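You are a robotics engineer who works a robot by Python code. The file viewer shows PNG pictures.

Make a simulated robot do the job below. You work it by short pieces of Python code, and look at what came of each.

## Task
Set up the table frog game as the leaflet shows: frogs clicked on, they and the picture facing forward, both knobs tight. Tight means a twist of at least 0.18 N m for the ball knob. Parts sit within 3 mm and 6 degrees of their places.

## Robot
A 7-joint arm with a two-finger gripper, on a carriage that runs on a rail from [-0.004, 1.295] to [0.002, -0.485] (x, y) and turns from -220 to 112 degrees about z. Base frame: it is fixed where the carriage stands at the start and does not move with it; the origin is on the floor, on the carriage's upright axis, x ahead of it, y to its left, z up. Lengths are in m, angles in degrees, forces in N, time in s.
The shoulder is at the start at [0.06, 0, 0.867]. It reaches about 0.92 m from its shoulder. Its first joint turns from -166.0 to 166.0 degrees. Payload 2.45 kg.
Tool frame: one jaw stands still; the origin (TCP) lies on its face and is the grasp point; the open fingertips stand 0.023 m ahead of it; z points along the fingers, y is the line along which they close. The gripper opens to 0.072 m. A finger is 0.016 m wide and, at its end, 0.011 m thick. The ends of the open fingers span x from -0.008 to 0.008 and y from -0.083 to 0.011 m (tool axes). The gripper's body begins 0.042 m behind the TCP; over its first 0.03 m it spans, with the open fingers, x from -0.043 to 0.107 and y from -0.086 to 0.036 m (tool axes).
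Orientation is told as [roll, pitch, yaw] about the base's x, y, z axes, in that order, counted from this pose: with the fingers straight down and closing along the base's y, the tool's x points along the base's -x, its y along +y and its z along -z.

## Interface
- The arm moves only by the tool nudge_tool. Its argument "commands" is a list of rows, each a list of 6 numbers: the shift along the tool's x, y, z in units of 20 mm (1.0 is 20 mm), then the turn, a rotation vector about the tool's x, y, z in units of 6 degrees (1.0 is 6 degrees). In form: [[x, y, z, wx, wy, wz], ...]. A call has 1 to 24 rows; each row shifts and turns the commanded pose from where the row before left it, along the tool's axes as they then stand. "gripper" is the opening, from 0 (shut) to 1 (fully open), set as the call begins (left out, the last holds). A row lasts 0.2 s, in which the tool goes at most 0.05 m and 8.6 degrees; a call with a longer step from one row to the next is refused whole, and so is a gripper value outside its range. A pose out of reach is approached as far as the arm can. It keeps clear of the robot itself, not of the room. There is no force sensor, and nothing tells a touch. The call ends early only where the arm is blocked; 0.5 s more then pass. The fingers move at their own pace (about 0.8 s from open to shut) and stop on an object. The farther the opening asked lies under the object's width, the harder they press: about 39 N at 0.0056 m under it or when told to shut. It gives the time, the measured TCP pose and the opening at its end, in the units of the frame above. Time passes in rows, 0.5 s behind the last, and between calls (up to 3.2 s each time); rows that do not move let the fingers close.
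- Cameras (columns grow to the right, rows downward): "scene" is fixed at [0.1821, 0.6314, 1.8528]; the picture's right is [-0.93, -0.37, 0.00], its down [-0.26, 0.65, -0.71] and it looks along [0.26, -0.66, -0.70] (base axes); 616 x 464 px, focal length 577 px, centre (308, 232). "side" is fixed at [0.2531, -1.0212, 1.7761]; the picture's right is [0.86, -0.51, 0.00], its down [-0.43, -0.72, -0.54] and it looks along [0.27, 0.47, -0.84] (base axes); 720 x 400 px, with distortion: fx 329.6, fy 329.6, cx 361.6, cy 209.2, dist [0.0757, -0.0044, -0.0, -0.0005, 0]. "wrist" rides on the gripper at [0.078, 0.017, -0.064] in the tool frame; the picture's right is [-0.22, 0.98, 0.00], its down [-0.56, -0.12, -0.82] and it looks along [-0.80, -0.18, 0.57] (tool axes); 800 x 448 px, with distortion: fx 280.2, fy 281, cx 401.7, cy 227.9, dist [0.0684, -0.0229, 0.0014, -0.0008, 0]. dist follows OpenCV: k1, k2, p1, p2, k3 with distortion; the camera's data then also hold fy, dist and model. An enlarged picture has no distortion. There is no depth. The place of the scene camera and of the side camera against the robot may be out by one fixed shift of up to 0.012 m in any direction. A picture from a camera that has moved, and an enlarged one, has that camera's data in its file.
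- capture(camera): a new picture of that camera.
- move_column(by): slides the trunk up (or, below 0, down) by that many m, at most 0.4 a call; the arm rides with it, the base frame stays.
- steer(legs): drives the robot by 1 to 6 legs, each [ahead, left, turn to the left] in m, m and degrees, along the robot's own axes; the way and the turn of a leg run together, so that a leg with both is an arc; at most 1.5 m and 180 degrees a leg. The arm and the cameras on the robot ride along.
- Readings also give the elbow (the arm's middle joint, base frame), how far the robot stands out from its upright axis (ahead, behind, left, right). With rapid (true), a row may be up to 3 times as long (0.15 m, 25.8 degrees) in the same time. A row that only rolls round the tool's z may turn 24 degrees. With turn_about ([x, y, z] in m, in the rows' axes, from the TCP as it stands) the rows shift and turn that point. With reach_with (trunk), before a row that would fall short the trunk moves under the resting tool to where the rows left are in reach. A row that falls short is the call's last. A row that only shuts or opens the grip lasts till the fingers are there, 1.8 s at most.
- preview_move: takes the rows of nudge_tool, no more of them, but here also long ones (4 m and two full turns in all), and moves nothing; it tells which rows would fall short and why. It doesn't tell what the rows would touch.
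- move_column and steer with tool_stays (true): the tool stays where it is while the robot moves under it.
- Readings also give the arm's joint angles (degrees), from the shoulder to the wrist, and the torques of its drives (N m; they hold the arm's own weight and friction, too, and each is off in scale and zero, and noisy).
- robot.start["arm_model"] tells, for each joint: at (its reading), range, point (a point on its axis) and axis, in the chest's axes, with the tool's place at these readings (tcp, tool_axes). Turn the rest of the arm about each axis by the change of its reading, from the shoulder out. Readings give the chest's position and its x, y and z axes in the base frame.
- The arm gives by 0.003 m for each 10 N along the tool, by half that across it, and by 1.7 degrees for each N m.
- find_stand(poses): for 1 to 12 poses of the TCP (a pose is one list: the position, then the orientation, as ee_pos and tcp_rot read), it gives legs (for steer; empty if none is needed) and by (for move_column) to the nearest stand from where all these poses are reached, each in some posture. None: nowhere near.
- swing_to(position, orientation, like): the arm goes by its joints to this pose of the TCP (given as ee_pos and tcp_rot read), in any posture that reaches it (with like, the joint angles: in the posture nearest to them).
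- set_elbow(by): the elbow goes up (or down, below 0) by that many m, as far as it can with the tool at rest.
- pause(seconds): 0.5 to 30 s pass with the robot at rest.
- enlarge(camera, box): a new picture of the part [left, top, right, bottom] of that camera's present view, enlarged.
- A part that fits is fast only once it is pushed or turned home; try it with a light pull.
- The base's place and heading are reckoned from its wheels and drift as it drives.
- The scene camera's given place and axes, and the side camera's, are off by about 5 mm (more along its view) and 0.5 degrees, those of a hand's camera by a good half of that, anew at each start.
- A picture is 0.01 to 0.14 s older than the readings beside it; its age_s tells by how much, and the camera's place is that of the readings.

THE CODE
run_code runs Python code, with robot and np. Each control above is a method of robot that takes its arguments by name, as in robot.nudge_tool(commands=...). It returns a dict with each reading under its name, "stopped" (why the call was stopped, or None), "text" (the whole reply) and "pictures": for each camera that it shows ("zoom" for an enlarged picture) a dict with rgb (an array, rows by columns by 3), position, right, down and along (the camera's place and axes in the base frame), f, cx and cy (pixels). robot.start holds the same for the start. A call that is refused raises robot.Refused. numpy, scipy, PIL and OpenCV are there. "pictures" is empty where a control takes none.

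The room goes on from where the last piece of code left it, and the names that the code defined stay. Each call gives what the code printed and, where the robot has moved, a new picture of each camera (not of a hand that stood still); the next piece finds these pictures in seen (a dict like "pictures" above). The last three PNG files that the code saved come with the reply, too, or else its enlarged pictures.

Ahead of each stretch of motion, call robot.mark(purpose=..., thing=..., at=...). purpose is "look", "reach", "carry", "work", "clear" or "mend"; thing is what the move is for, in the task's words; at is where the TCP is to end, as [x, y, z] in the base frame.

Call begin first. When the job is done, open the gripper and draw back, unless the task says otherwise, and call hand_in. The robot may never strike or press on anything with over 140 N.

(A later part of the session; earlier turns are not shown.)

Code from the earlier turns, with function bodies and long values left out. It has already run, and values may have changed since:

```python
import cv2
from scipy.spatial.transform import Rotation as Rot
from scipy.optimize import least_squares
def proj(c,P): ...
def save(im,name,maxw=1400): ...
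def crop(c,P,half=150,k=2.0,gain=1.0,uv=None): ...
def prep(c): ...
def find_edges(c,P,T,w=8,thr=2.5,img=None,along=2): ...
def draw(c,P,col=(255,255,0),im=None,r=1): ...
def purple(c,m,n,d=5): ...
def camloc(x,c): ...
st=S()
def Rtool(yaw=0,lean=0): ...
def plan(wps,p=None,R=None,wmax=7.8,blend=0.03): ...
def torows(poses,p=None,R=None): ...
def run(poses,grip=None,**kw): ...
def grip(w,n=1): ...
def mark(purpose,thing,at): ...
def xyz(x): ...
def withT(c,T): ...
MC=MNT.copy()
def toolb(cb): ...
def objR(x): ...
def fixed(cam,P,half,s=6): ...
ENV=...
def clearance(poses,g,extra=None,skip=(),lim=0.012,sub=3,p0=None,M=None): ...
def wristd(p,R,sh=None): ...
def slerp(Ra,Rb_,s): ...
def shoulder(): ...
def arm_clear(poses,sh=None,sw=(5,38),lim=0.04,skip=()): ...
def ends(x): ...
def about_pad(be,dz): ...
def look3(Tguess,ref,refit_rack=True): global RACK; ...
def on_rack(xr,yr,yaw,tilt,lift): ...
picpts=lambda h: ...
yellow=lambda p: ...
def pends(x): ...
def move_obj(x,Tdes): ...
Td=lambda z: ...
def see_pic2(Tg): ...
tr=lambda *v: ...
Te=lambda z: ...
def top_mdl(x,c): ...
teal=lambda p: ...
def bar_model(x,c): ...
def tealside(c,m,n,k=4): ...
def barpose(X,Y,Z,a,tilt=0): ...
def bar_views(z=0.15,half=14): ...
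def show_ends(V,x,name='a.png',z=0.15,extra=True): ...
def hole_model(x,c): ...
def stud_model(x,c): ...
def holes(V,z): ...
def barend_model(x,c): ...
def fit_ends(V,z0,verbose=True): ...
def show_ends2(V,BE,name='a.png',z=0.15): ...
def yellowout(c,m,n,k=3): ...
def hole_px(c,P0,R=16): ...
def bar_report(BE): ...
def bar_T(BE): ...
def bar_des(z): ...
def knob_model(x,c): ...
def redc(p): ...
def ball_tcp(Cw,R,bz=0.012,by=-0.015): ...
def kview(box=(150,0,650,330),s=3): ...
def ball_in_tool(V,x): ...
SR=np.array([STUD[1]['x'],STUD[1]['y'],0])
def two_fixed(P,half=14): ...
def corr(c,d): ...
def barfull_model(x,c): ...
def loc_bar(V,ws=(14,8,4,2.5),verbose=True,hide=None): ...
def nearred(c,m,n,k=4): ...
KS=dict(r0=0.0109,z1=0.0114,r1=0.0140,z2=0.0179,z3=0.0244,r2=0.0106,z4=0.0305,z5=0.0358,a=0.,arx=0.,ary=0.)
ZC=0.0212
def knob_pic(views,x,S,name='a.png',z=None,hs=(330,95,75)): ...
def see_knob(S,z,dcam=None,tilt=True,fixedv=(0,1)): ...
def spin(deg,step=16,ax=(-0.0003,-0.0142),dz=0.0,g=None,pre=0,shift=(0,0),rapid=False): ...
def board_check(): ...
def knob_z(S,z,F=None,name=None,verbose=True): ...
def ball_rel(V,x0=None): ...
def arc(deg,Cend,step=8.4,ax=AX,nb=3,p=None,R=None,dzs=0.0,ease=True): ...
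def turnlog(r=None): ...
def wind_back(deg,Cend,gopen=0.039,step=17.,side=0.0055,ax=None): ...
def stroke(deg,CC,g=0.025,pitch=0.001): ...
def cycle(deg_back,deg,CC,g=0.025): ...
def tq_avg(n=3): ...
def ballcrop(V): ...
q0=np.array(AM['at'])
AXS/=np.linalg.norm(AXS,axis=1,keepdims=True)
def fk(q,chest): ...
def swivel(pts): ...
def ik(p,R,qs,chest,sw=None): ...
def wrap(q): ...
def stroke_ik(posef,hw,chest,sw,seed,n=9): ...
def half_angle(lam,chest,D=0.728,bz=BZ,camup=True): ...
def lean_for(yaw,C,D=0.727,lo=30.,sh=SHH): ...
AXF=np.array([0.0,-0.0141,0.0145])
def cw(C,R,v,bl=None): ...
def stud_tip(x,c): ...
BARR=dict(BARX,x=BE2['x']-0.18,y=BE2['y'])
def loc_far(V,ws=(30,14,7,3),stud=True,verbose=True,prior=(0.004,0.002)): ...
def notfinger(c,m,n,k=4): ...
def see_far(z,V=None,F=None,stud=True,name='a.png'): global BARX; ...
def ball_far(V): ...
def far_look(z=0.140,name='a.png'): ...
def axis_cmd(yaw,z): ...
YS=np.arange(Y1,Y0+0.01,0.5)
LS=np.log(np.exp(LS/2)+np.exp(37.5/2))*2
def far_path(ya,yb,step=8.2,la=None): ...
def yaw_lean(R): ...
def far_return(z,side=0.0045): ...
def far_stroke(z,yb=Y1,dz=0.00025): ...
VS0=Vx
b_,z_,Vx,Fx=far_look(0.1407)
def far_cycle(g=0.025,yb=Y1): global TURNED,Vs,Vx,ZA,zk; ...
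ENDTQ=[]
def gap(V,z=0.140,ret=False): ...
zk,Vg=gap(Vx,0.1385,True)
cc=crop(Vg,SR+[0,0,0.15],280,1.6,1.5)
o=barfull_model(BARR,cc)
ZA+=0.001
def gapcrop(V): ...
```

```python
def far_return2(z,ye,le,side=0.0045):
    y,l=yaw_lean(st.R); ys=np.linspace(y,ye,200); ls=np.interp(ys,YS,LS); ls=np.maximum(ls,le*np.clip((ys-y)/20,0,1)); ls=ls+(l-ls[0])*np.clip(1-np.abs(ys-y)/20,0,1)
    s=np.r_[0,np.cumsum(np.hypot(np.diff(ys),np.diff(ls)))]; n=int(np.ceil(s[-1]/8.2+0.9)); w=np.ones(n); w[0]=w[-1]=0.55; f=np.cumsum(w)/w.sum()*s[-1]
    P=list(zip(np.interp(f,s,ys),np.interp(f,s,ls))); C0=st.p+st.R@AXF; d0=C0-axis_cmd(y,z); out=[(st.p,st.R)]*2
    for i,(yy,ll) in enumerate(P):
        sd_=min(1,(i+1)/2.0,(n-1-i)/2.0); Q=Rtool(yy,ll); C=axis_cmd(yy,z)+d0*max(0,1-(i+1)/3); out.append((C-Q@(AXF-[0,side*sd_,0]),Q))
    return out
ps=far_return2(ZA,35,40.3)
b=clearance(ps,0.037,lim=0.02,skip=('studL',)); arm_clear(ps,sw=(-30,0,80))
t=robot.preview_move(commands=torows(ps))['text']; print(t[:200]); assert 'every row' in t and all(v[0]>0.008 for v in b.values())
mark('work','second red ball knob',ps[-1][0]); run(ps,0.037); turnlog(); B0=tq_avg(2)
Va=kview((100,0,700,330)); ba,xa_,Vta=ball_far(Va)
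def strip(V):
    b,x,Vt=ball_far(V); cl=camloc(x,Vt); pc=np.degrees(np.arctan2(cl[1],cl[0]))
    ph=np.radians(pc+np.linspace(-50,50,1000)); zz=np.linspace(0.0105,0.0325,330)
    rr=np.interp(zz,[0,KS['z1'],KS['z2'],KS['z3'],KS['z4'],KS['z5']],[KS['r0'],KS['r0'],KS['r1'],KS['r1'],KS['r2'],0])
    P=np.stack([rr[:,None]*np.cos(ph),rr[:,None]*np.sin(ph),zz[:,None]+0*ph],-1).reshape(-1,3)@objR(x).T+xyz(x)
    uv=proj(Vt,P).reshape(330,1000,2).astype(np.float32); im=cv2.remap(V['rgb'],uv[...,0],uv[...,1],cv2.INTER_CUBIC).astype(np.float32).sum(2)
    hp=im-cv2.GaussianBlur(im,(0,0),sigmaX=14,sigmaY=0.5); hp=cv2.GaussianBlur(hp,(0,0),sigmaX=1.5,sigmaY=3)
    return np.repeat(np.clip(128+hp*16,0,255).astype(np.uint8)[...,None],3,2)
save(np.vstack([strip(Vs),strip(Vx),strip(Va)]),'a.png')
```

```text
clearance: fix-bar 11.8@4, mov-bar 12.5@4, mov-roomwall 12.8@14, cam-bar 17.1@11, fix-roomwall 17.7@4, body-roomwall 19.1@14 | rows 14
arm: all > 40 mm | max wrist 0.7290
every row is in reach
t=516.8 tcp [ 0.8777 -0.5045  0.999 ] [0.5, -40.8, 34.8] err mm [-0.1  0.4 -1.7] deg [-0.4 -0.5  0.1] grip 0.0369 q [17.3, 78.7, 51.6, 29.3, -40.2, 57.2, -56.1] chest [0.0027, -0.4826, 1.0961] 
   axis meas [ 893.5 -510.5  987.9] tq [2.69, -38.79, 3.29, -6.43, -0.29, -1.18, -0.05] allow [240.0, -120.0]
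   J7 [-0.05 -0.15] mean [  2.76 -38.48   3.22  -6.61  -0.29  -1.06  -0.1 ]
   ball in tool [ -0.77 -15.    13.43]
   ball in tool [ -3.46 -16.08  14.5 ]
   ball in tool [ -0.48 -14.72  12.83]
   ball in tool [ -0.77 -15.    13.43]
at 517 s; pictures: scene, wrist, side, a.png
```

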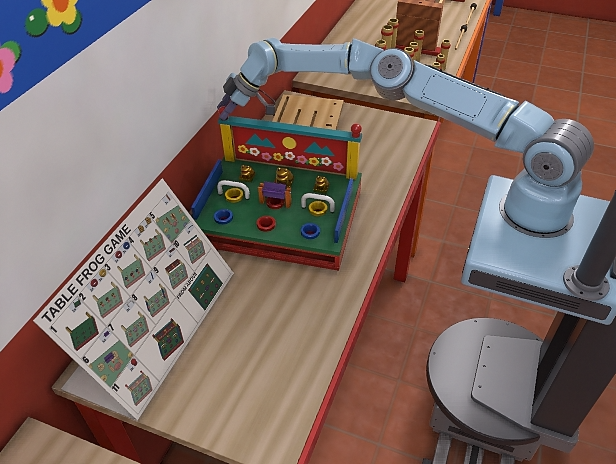

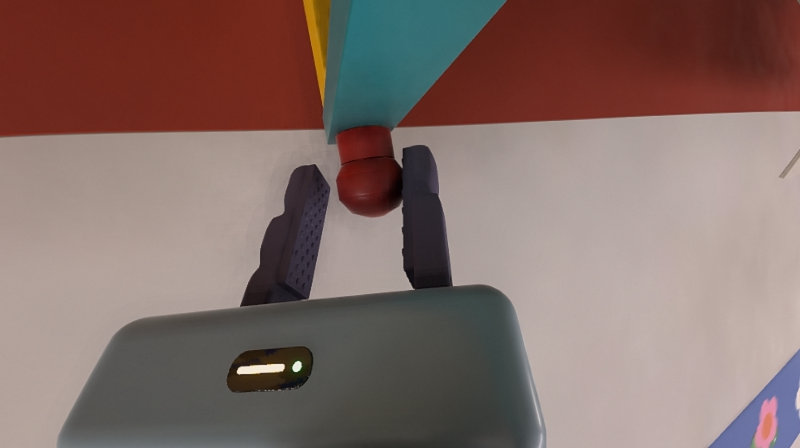

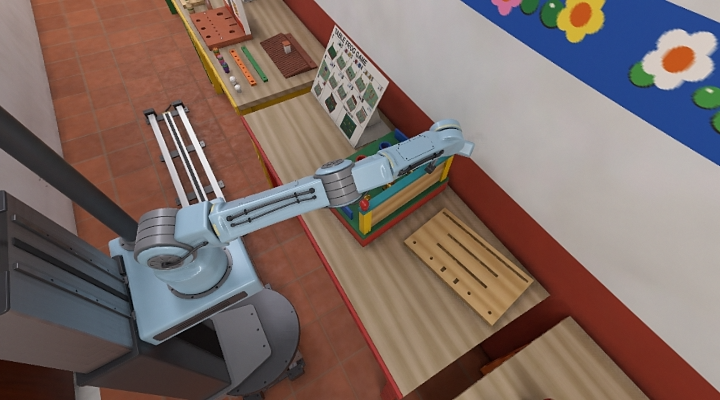

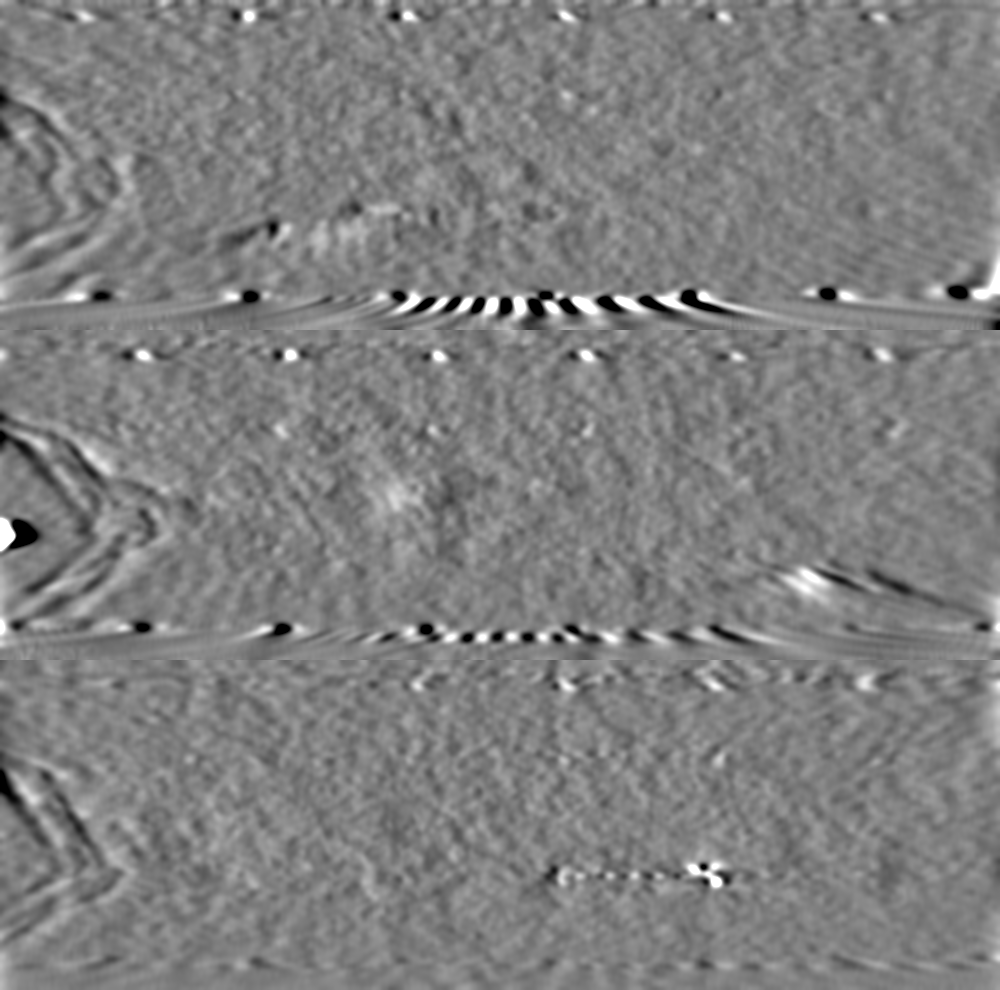

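```python
def far_turn(deg,g=None,step=5.6,dC=(0,0,0)):
    y,l=yaw_lean(st.R); C=st.p+st.R@AXF+(axis_cmd(y-deg,0)-axis_cmd(y,0))+np.asarray(dC)
    ps=([(st.p,st.R)]*2 if g is not None else [])+arc(deg,C,step=step,ax=AXF,ease=False,nb=int(np.ceil(deg/step)))
    assert max(wristd(p,R,shoulder()) for p,R in ps)<0.731
    mark('work','second red ball knob',ps[-1][0]); run(ps,g); turnlog(); print('   yaw',yaw_lean(st.R))
far_turn(22.5,0.025); tq_avg(3)
Vb_=kview((100,0,700,330)); save(np.vstack([strip(Va),strip(Vb_)]),'a.png')
```

```text
t=519.3 tcp [ 0.8818 -0.5004  0.9985] [0.4, -40.7, 12.3] err mm [ 0.9 -0.6 -2.2] deg [-0.3 -0.4  0.2] grip 0.0265 q [15.7, 71.8, 39.6, 43.7, -47.2, 38.5, -12.1] chest [0.0014, -0.482, 1.0985] 
   axis meas [ 894.1 -512.   987.4] tq [3.22, -38.12, 2.62, -8.2, -0.77, -0.81, -0.13] allow [230.0, -160.0]
   yaw (np.float64(12.499999999999998), np.float64(40.3501611663729))
   J7 [-0.13 -0.12 -0.09] mean [  3.04 -37.92   2.75  -8.34  -0.65  -0.8   -0.11]
   ball in tool [ -0.77 -15.    13.43]
   ball in tool [ -0.69 -14.76  13.33]
at 520 s; pictures: scene, wrist, side, a.png
```

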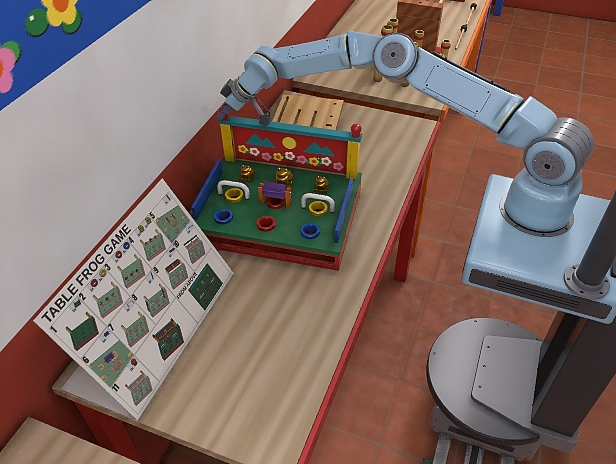

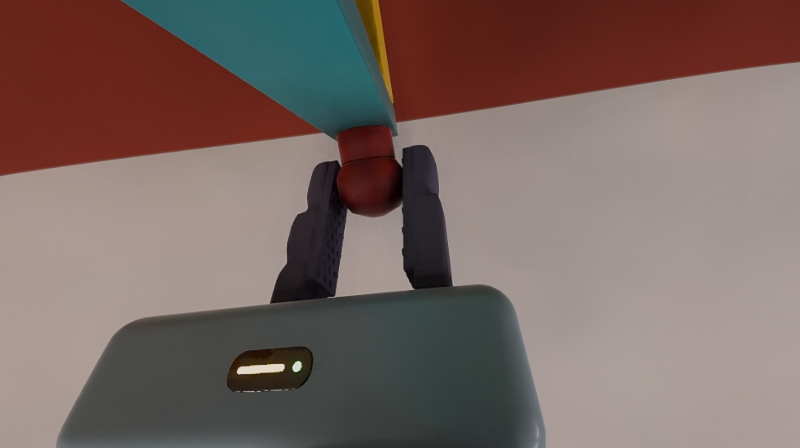

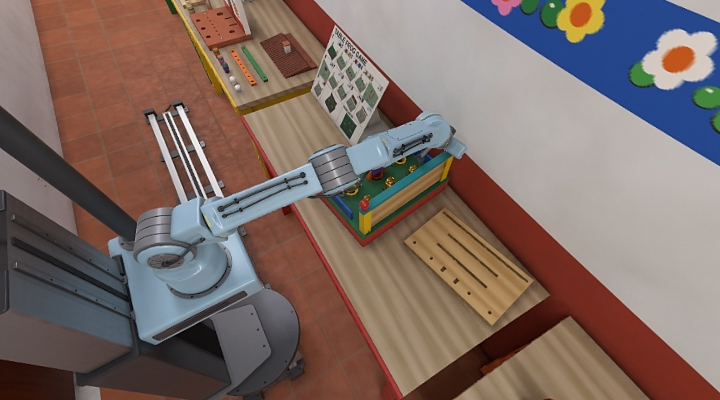

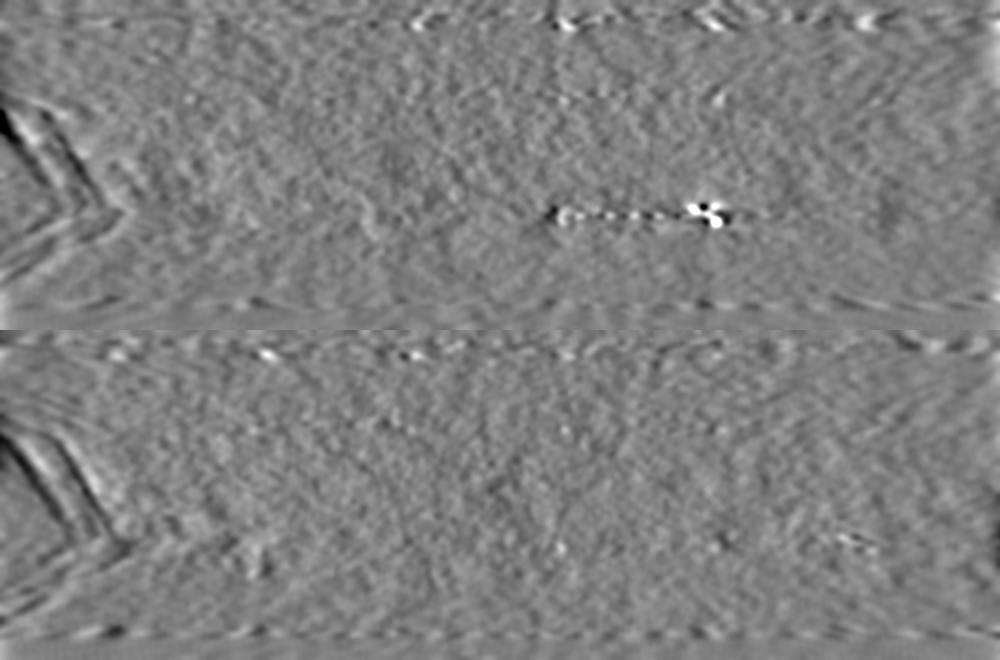

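```python
far_turn(20,dC=(0,0,0.0005)); tq_avg(3)
Vc_=kview((100,0,700,330)); save(np.vstack([strip(Vb_),strip(Vc_)]),'a.png')
```

```text
t=521.5 tcp [ 0.8861 -0.4978  0.9971] [0.3, -40.2, -7.9] err mm [ 0.8 -1.  -4.1] deg [-0.   0.1  0.3] grip 0.0265 q [6.8, 69.4, 21.7, 42.5, -49.9, 38.4, 18.4] chest [0.0015, -0.4823, 1.0985] 
   axis meas [ 893.5 -513.   986. ] tq [1.67, -38.36, 1.28, -9.47, -0.71, -0.75, 0.05] allow [200.0, -190.0]
   yaw (np.float64(-7.499999999999999), np.float64(40.3501611663729))
   J7 [ 0.05 -0.13 -0.12] mean [  0.62 -38.89   1.65  -9.38  -0.62  -0.81  -0.07]
   ball in tool [ -0.69 -14.76  13.33]
   ball in tool [ -0.79 -14.93  13.45]
at 522 s; pictures: scene, wrist, side, a.png
```

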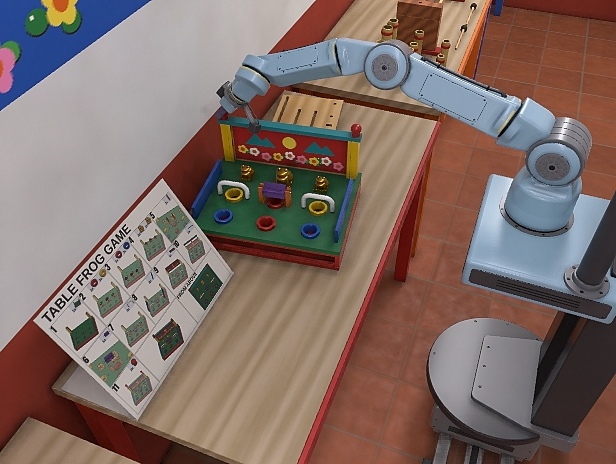

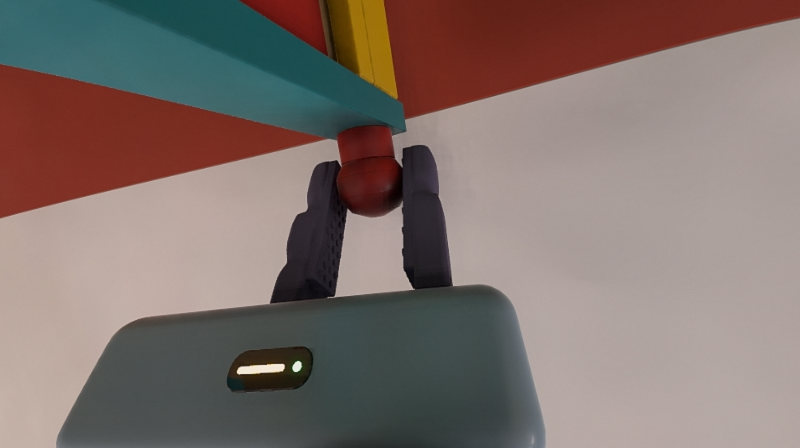

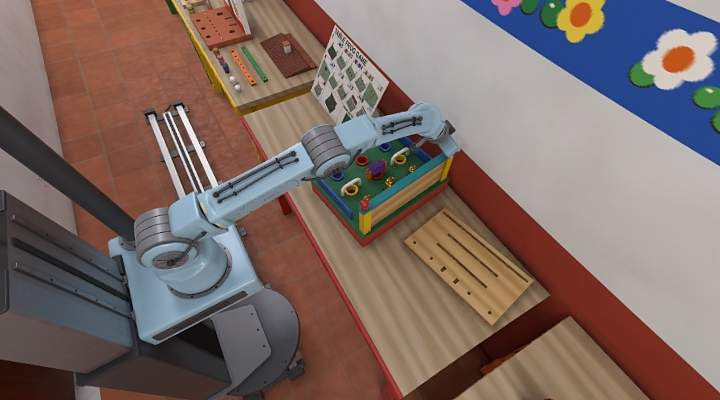

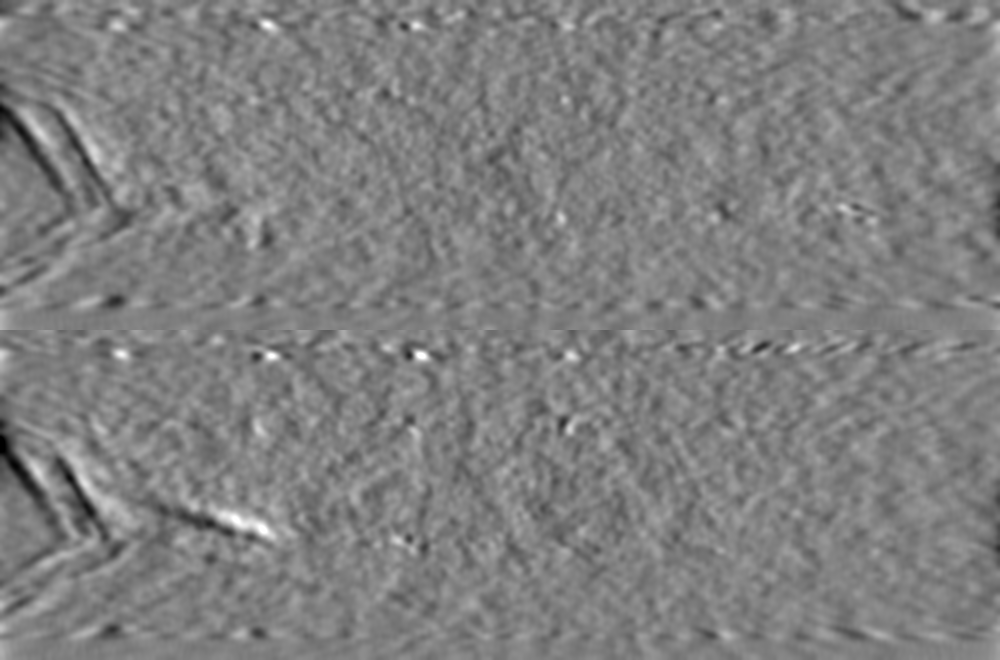

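```python
far_turn(10,0.021,step=5.1); tq_avg(3)
Vd_=kview((100,0,700,330)); save(np.vstack([strip(Vc_),strip(Vd_)]),'a.png')
```

```text
t=523.8 tcp [ 0.8882 -0.4972  0.9986] [0.3, -40.2, -17.4] err mm [ 0.3 -1.2 -2.6] deg [-0.4  0.2 -0.1] grip 0.0265 q [2.6, 70.6, 14.8, 38.1, -51.1, 43.5, 28.0] chest [0.0016, -0.4824, 1.0984] 
   axis meas [ 893.  -513.4  987.5] tq [0.35, -41.63, 1.55, -9.89, -0.84, -1.04, -0.04] allow [180.0, -200.0]
   yaw (np.float64(-17.5), np.float64(40.3501611663729))
   J7 [-0.04  0.05 -0.08] mean [  0.13 -41.5    1.53 -10.04  -0.72  -1.21  -0.02]
   ball in tool [ -0.79 -14.93  13.45]
   ball in tool [ -0.64 -14.59  13.22]
at 525 s; pictures: scene, wrist, side, a.png
```

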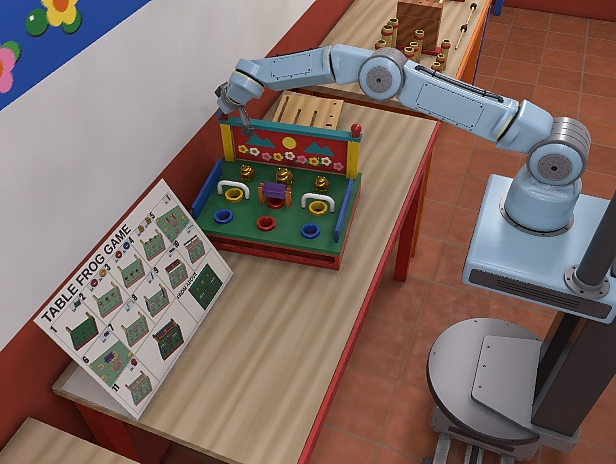

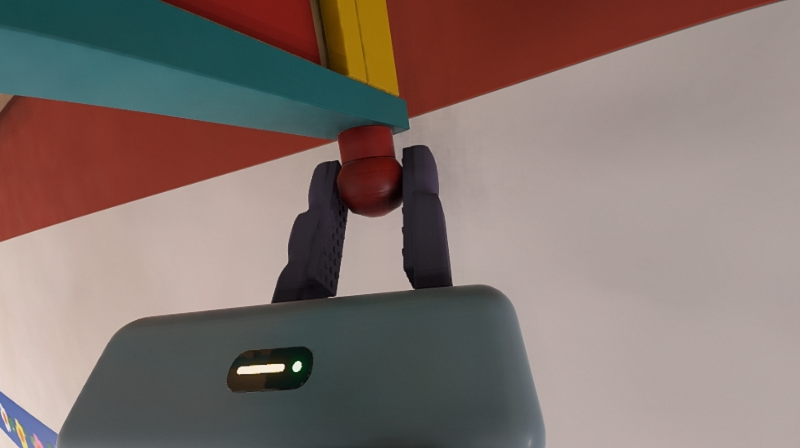

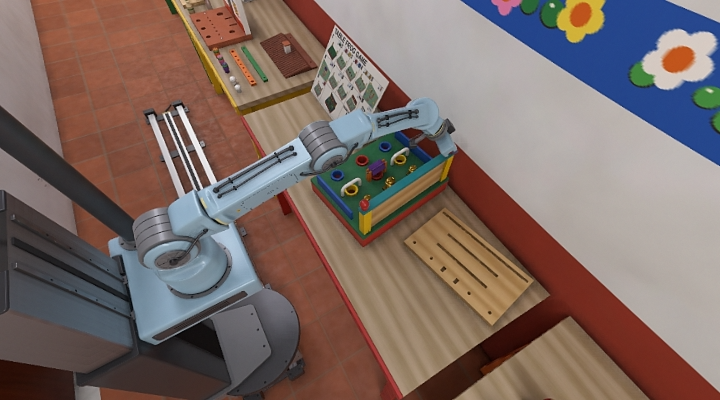

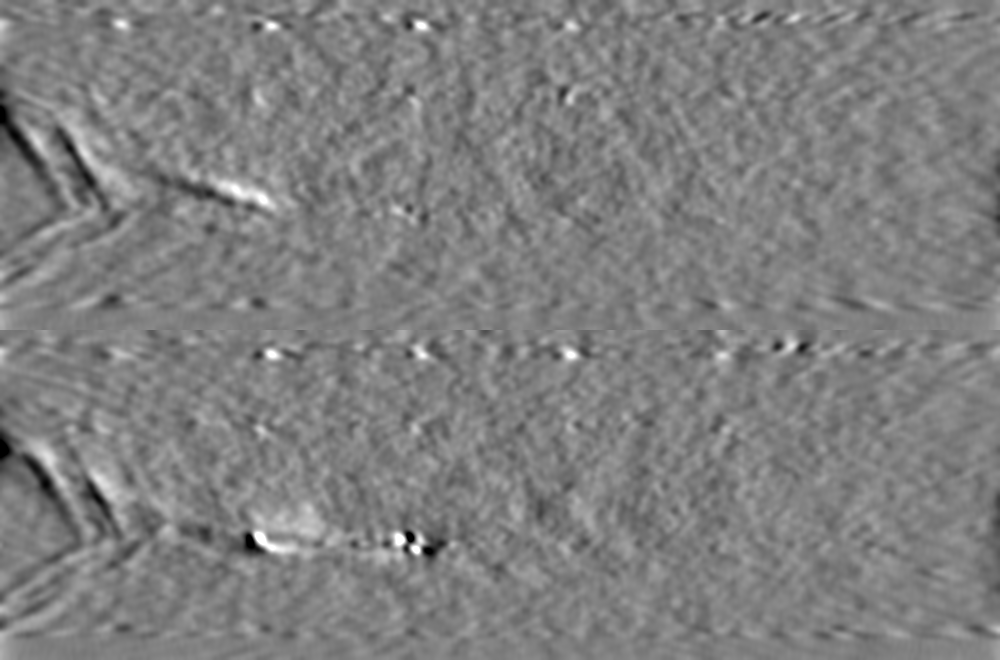

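```python
far_turn(10,step=5.1,dC=(0,0,-0.0005)); tq_avg(4)
Ve_=kview((100,0,700,330)); save(np.vstack([strip(Vd_),strip(Ve_)]),'a.png')
```

```text
t=525.7 tcp [ 0.891  -0.4967  0.9986] [0.2, -40.2, -27.3] err mm [ 0.4 -1.  -2.1] deg [-0.3  0.2 -0.2] grip 0.0265 q [-1.1, 74.6, 9.4, 28.3, -52.4, 53.4, 33.2] chest [0.0017, -0.4825, 1.0986] 
   axis meas [ 892.9 -513.5  987.5] tq [-0.38, -39.13, 0.36, -9.29, -0.56, -0.26, 0.12] allow [140.0, -210.0]
   yaw (np.float64(-27.5), np.float64(40.3501611663729))
   J7 [0.12 0.15 0.19 0.06] mean [ -0.44 -38.56   0.79  -8.3   -0.22  -0.36   0.13]
   ball in tool [ -0.64 -14.59  13.22]
   ball in tool [ -0.34 -14.56  12.94]
at 527 s; pictures: scene, wrist, side, a.png
```

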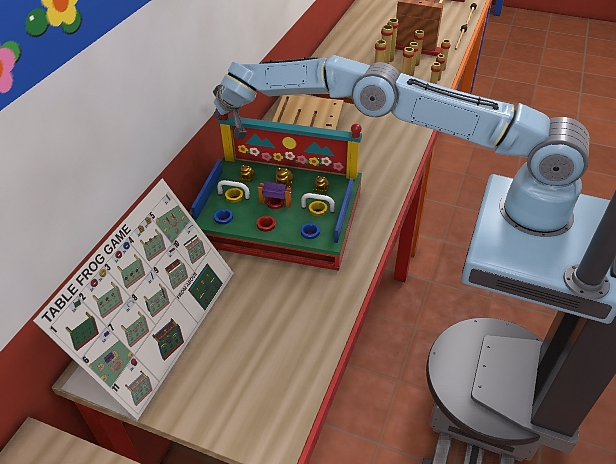

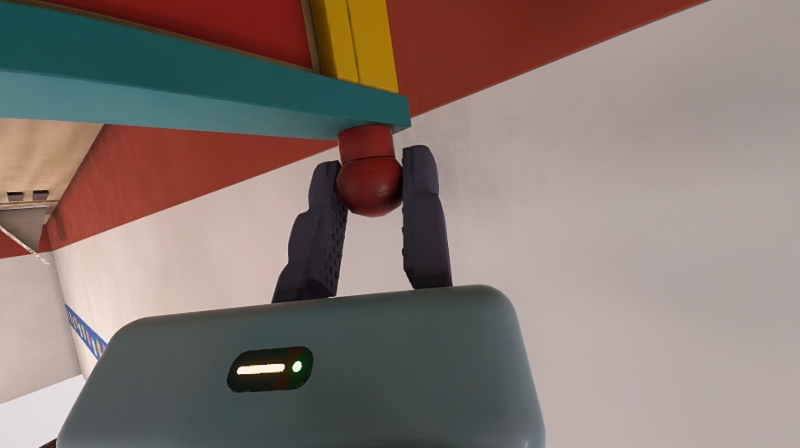

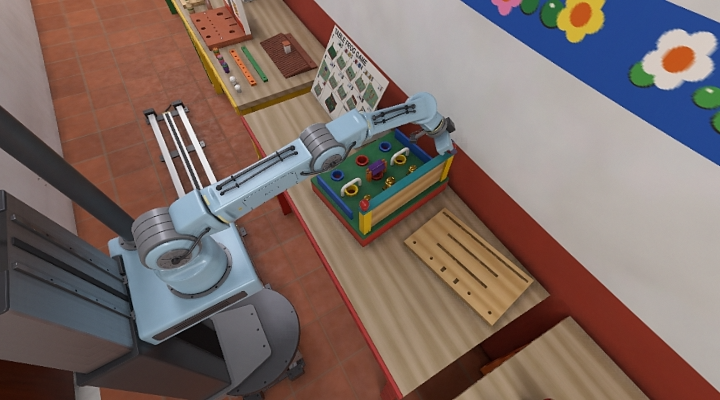

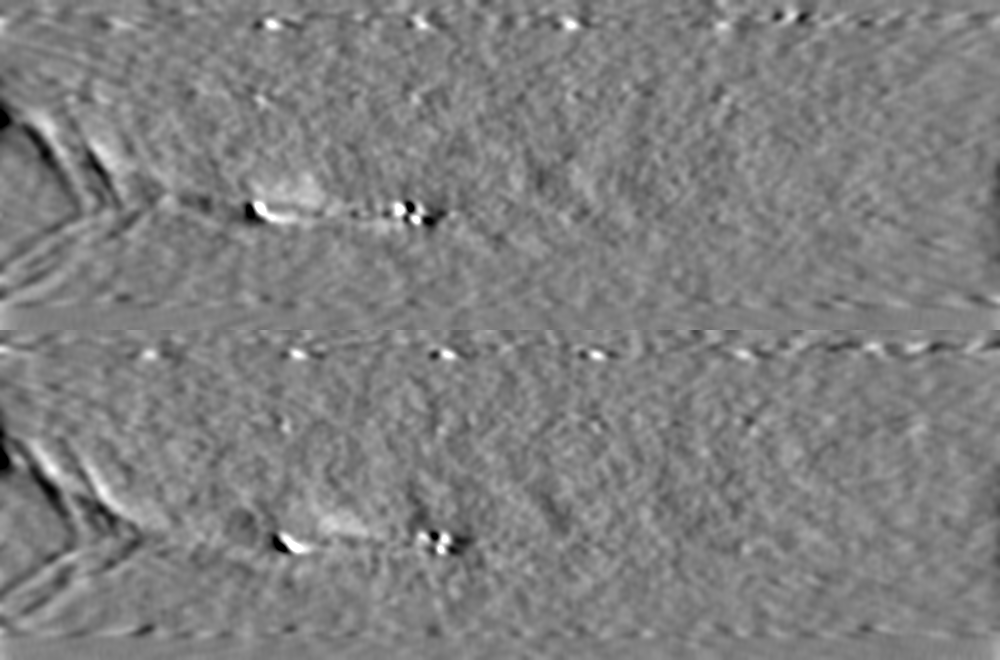

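```python
y,l=yaw_lean(st.R); C=st.p+st.R@AXF
ps=[(C-Rtool(y-d,l+e)@AXF,Rtool(y-d,l+e)) for d,e in ((1.8,0.3),(3.6,0.7))]
print([round(wristd(p,R,shoulder()),4) for p,R in ps]); t=robot.preview_move(commands=torows(ps))['text']; print(t[:200]); assert 'every row' in t
mark('work','second red ball knob',ps[-1][0]); run(ps); turnlog(); TL=tq_avg(4)
Vf_=kview((100,0,700,330)); gap(Vf_,0.137); save(np.vstack([strip(Ve_),strip(Vf_)]),'a.png')
```

```text
[np.float64(0.7287), np.float64(0.7304)]
every row is in reach
t=527.9 tcp [ 0.8922 -0.4986  0.9976] [0.3, -41.0, -30.8] err mm [ 0.7 -3.1 -2.9] deg [-0.5  0.1 -0.2] grip 0.0265 q [-2.3, 76.4, 7.3, 24.6, -53.2, 56.6, 35.4] chest [0.0021, -0.4825, 1.0994] 
   axis meas [ 893.2 -515.5  986.6] tq [-1.58, -36.93, 0.68, -8.55, -0.31, -0.03, 0.07] allow [140.0, -210.0]
   J7 [ 0.07  0.05 -0.04  0.11] mean [ -1.84 -37.33   0.54  -8.25  -0.15  -0.06   0.05]
   gap -0.25 mm n 43 34 med 0.27
   ball in tool [ -0.34 -14.56  12.94]
   ball in tool [ -0.23 -14.56  12.86]
at 529 s; pictures: scene, wrist, side, a.png
```

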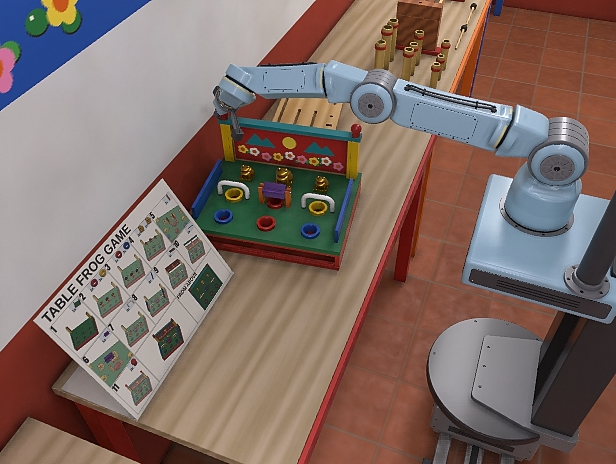

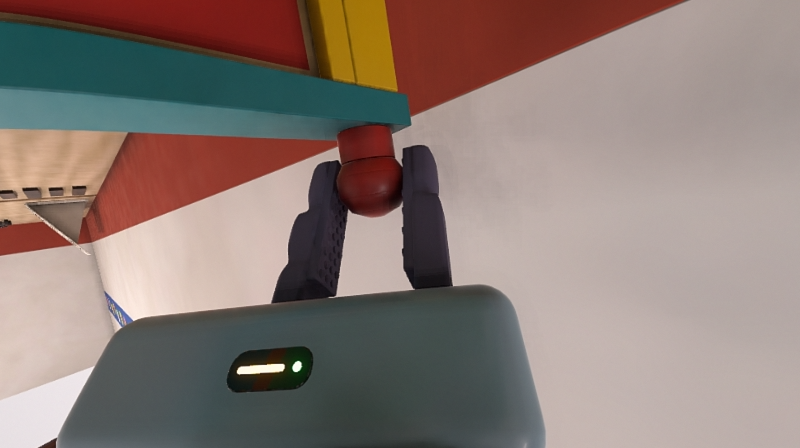

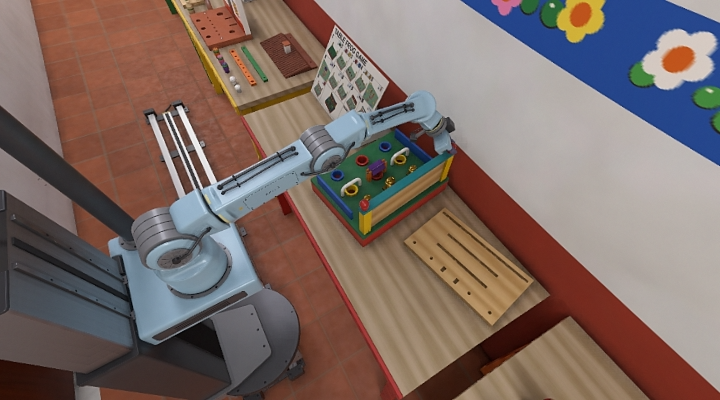

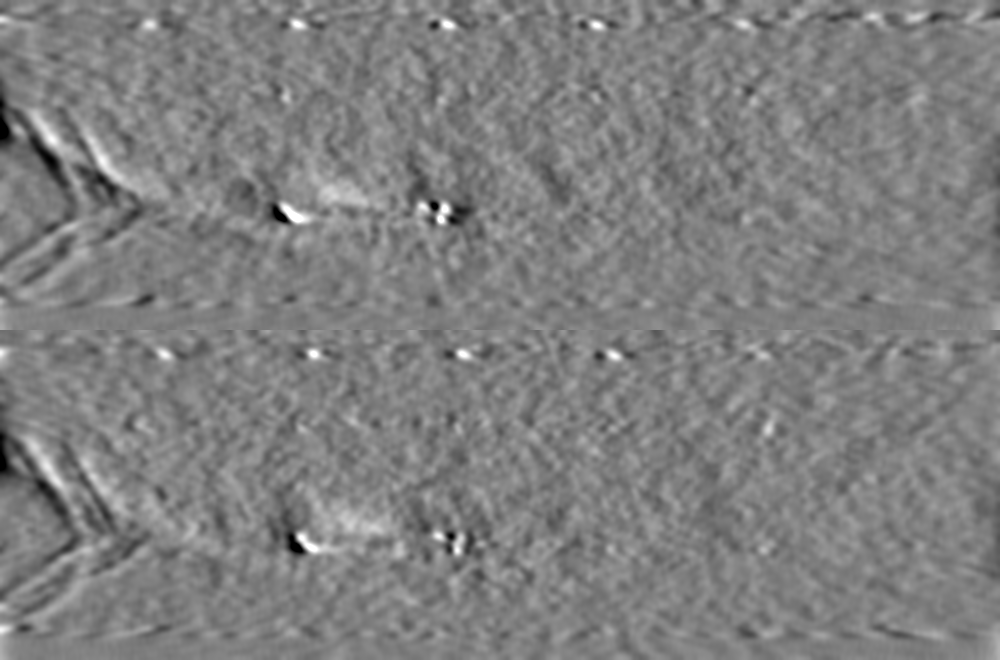

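```python
qL=np.array(st.last['joint angles'])
mark('clear','second red ball knob',st.p)
run([(st.p,st.R)]*2+[(st.p+st.R[:,1]*0.003,st.R)],0.036); turnlog(); TB=tq_avg(5)
chh=np.array(st.last['chest position'])
def jac_ball(q):
    p,R,pts=fk(q,chh); Cb=p+R@AXF; T=np.eye(3); J=[]
    for i in range(7):
        a=T@AXS[i]; J.append(np.r_[np.cross(a,Cb-pts[i]),a]); T=T@Rot.from_rotvec(AXS[i]*np.radians(q[i]-q0[i])).as_matrix()
    return np.array(J),R
Jb,Rq=jac_ball(qL); print(Jb.round(3))
sig=np.array([1.0,1.2,0.6,0.7,0.2,0.17,0.04])
for nm,T in (('last',TL),('before',np.array([-0.44,-38.56,0.79,-8.3,-0.22,-0.36,0.13]))):
    for pm in (0.02,0.1):
        A_=np.vstack([Jb/sig[:,None],np.diag([1/10,1/10,1/10,1/pm,1/pm,1/2.])]); y_=np.r_[(T-TB)/sig,np.zeros(6)]
        w_=np.linalg.lstsq(A_,y_,rcond=None)[0]; cov=np.linalg.inv(A_.T@A_); print(nm,pm,w_.round(2),'twist cw %.2f +- %.2f'%(-w_[5],np.sqrt(cov[5,5])))
Vg_=kview((100,0,700,330)); save(np.vstack([strip(Vf_),strip(Vg_)]),'a.png')
```

```text
t=530.6 tcp [ 0.8927 -0.4937  0.9984] [0.3, -41.1, -31.3] err mm [-0.4 -0.7 -2.1] deg [-0.2 -0.1  0.2] grip 0.0365 q [-2.9, 78.2, 7.2, 20.3, -53.2, 59.2, 33.6] chest [0.0018, -0.4822, 1.0994] 
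   axis meas [ 893.6 -510.7  987.4] tq [0.15, -38.43, 0.16, -8.46, -0.83, -0.48, -0.08] allow [140.0, -200.0]
   J7 [-0.08 -0.08 -0.16 -0.13 -0.12] mean [  0.01 -38.86  -0.01  -8.72  -0.78  -0.47  -0.11]
[[-0.031 -0.831 -0.     0.     0.    -1.   ]
 [-0.113 -0.005 -0.829 -0.04   0.999  0.   ]
 [ 0.003  0.305 -0.062  0.971  0.039  0.235]
 [-0.164  0.041 -0.42  -0.07   0.99   0.124]
 [-0.028  0.125 -0.085  0.978  0.092 -0.188]
 [-0.149 -0.026 -0.09   0.316  0.634 -0.705]
 [-0.009  0.005 -0.009  0.564 -0.333 -0.755]]
last 0.02 [-1.53  2.56 -1.34  0.    0.   -0.16] twist cw 0.16 +- 0.06
last 0.1 [-1.53  2.52 -1.32  0.01  0.   -0.16] twist cw 0.16 +- 0.10
before 0.02 [ 0.95  1.93 -1.23  0.    0.   -0.31] twist cw 0.31 +- 0.06
before 0.1 [ 0.91  1.83 -1.19  0.04  0.   -0.28] twist cw 0.28 +- 0.10
   ball in tool [ -0.23 -14.56  12.86]
   ball in tool [ -1.04 -18.34  13.56]
at 533 s; pictures: scene, wrist, side, a.png
```

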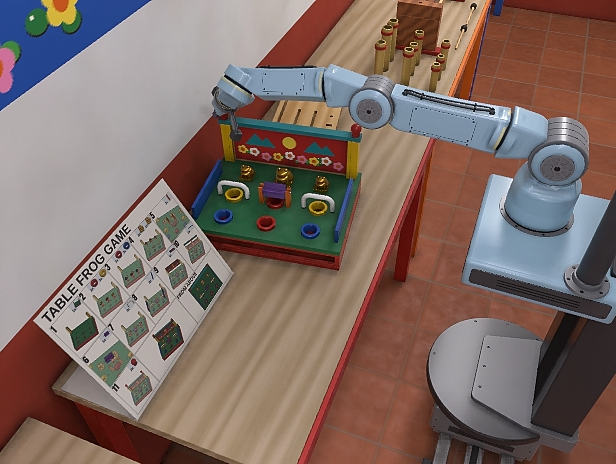

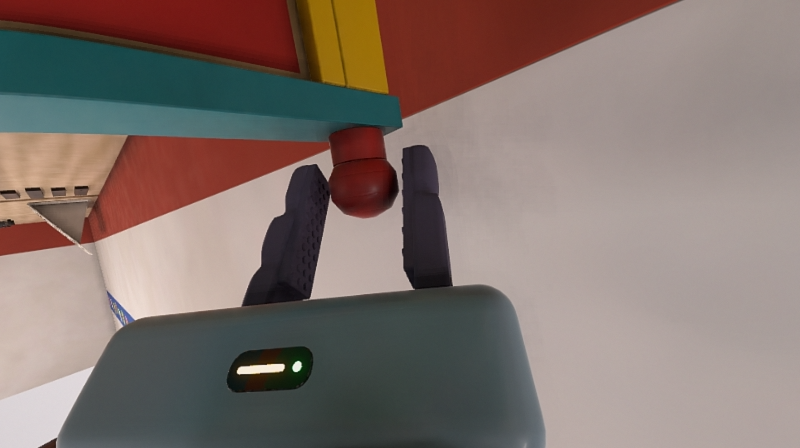

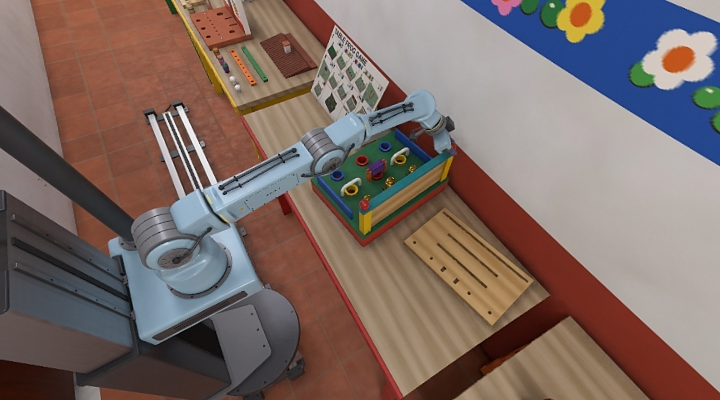

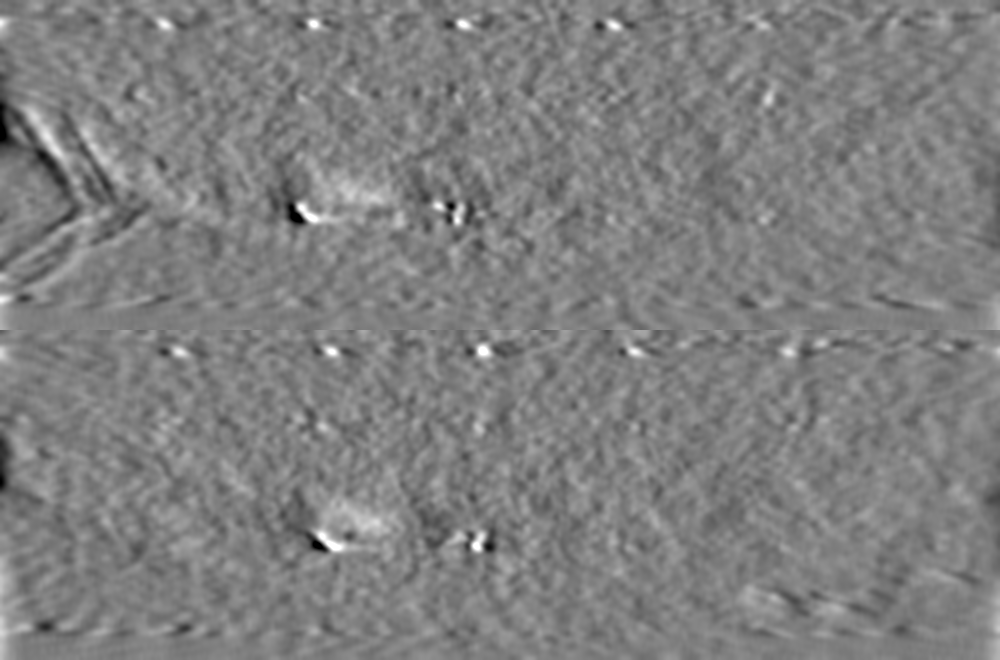

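```python
y,l=yaw_lean(st.R); Cg=st.p-st.R[:,1]*0.003+st.R@AXF+[0,0,0.0003]
ps=[]
for yy,sd_ in ((y+5,0.003),(y+11,0.003),(y+15,0.0015),(y+16,0.0)):
    Q=Rtool(yy,40.3); ps.append((Cg+axis_cmd(yy,0)-axis_cmd(y,0)-Q@(AXF-[0,sd_,0]),Q))
clearance(ps,0.036,lim=0.02,skip=('studL',))
mark('work','second red ball knob',ps[-1][0]); run(ps); turnlog()
Vh_=kview((100,0,700,330)); bh,_,_=ball_far(Vh_); sh_=strip(Vh_)
assert abs(bh[1]+0.015)<0.0018 and abs(bh[0]+0.0007)<0.003
dy=float(np.clip(bh[1]+0.0147,-0.001,0.001))
far_turn(7,0.021,step=3.6,dC=st.R[:,1]*dy); qL=np.array(st.last['joint angles']); T1=np.array(st.last['joint torques']); TL2=tq_avg(4)
Vi_=kview((100,0,700,330)); save(np.vstack([sh_,strip(Vi_)]),'a.png')
```

```text
clearance: fix-bar 12.0@1, mov-bar 13.0@1 | rows 4
t=533.8 tcp [ 0.8897 -0.4961  0.9981] [0.0, -40.4, -15.1] err mm [ 2.4 -0.  -2.9] deg [-0.  -0.1 -0. ] grip 0.0365 q [2.9, 70.3, 14.9, 38.9, -49.6, 42.0, 25.9] chest [0.0018, -0.4824, 1.0994] 
   axis meas [ 895.1 -512.2  987.1] tq [0.39, -38.31, 1.48, -8.78, -0.42, -0.47, -0.12] allow [180.0, -200.0]
   ball in tool [ -0.24 -15.54  13.1 ]
   ball in tool [ -0.24 -15.54  13.1 ]
t=535.5 tcp [ 0.8897 -0.4968  0.9972] [-0.2, -40.3, -21.1] err mm [ 0.7 -0.3 -3.8] deg [-0.4 -0.  -0.8] grip 0.0266 q [0.7, 71.8, 11.2, 34.9, -50.4, 46.6, 30.5] chest [0.0019, -0.4822, 1.0994] 
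   axis meas [ 893.3 -513.4  986.2] tq [0.38, -39.27, 0.89, -8.83, -0.4, -0.35, 0.19] allow [150.0, -210.0]
   yaw (np.float64(-22.1), np.float64(40.30000000000001))
   J7 [ 0.19  0.14  0.23 -0.05] mean [ -0.12 -38.7    0.95  -8.65  -0.38  -0.47   0.13]
   ball in tool [ -0.19 -14.57  12.78]
at 537 s; pictures: scene, wrist, side, a.png
```

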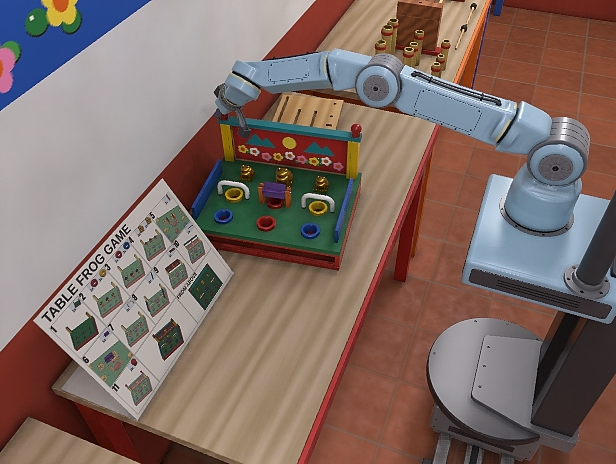

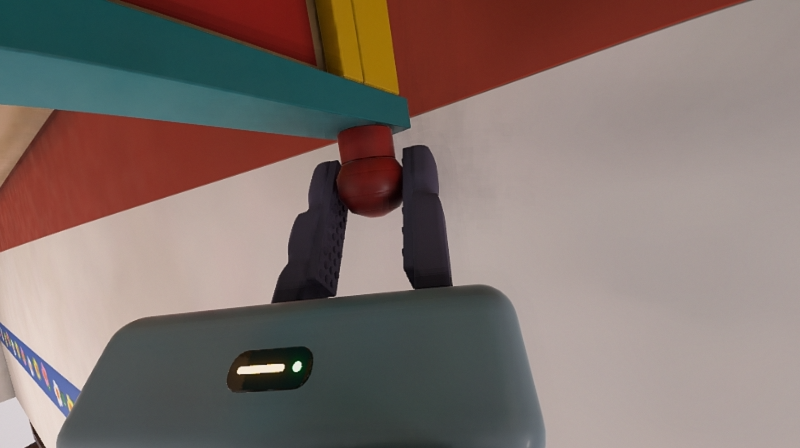

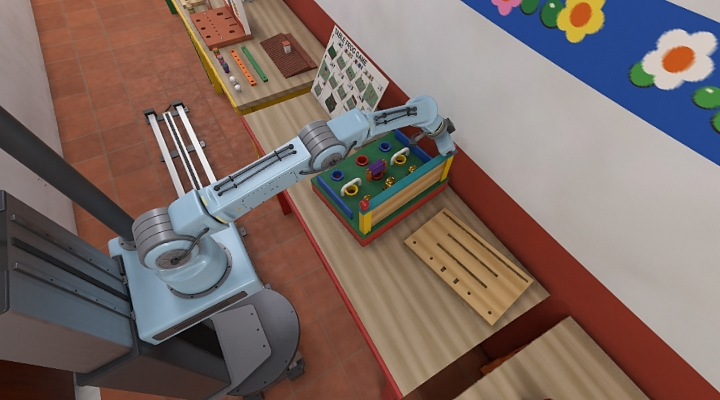

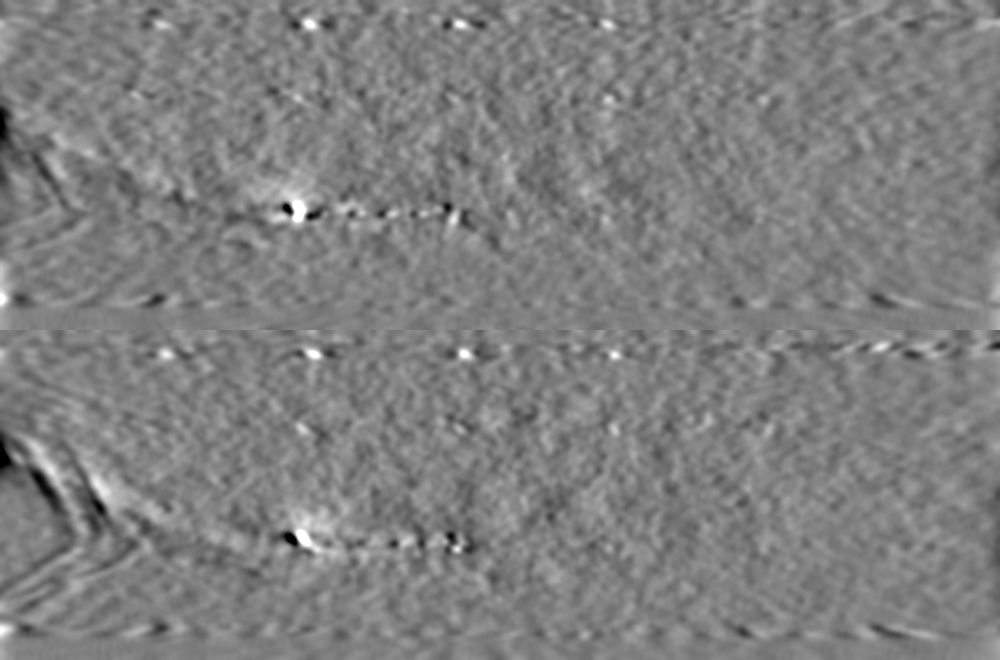

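```python
ENV['knobFar']=(0.166,0.194,-0.169,-0.141,0.137,0.173)
p1=st.p+st.R[:,1]*0.004; Rend=Rtool(0,18); pend=np.array([0.47,-0.45,1.13])
wps=[(p1,st.R,0.005,0.001),(p1-st.R[:,2]*0.03+[-0.005,0,0.03],st.R,0.02,0.02),(np.array([0.72,-0.465,1.11]),slerp(st.R,Rend,0.4),0.04,0.06),(pend,Rend,0.04)]
ps=plan(wps)
b=clearance(ps,0.04,lim=0.02,skip=('studL',)); arm_clear(ps,sw=(-30,0,50))
t=robot.preview_move(commands=torows(ps[:24]))['text']; print(t[:200]); assert 'every row' in t and all(v[0]>0.008 or k[1]=='knobFar' for k,v in b.items())
mark('clear','second red ball knob',pend)
grip(0.038); run(ps[:4]+ps[4:5]) if False else None
run(ps)
c1=fixed('scene',[0,-0.03,0.04],(105,90),6); c2=fixed('side',[0,-0.03,0.04],(85,70),6)
save(c1['rgb'],'a.png',1400); save(c2['rgb'],'b.png',1200)
```

```text
clearance: fix-knobFar -5.6@1, mov-knobFar 6.9@2, fix-bar 12.2@1, mov-bar 16.3@1 | rows 15
arm: all > 40 mm | max wrist 0.7210
every row is in reach
t=537.5 tcp [ 0.8904 -0.4959  0.9971] [0.4, -40.1, -22.6] err mm [ 1.4  0.6 -3.9] deg [-0.1  0.2  0.4] grip 0.0381 q [0.3, 72.5, 10.9, 33.3, -50.3, 48.3, 30.6] chest [0.0019, -0.4822, 1.0994] 
t=541.0 tcp [ 0.47   -0.4488  1.1262] [0.1, -18.1, -0.2] err mm [ 0.   1.2 -3.8] deg [-0.  -0.1  0.2] grip 0.0381 q [26.5, 9.6, 35.5, 125.8, -24.8, 34.0, 12.0] chest [0.0019, -0.4822, 1.0996]
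at 541 s; pictures: scene, wrist, side, a.png, b.png
```

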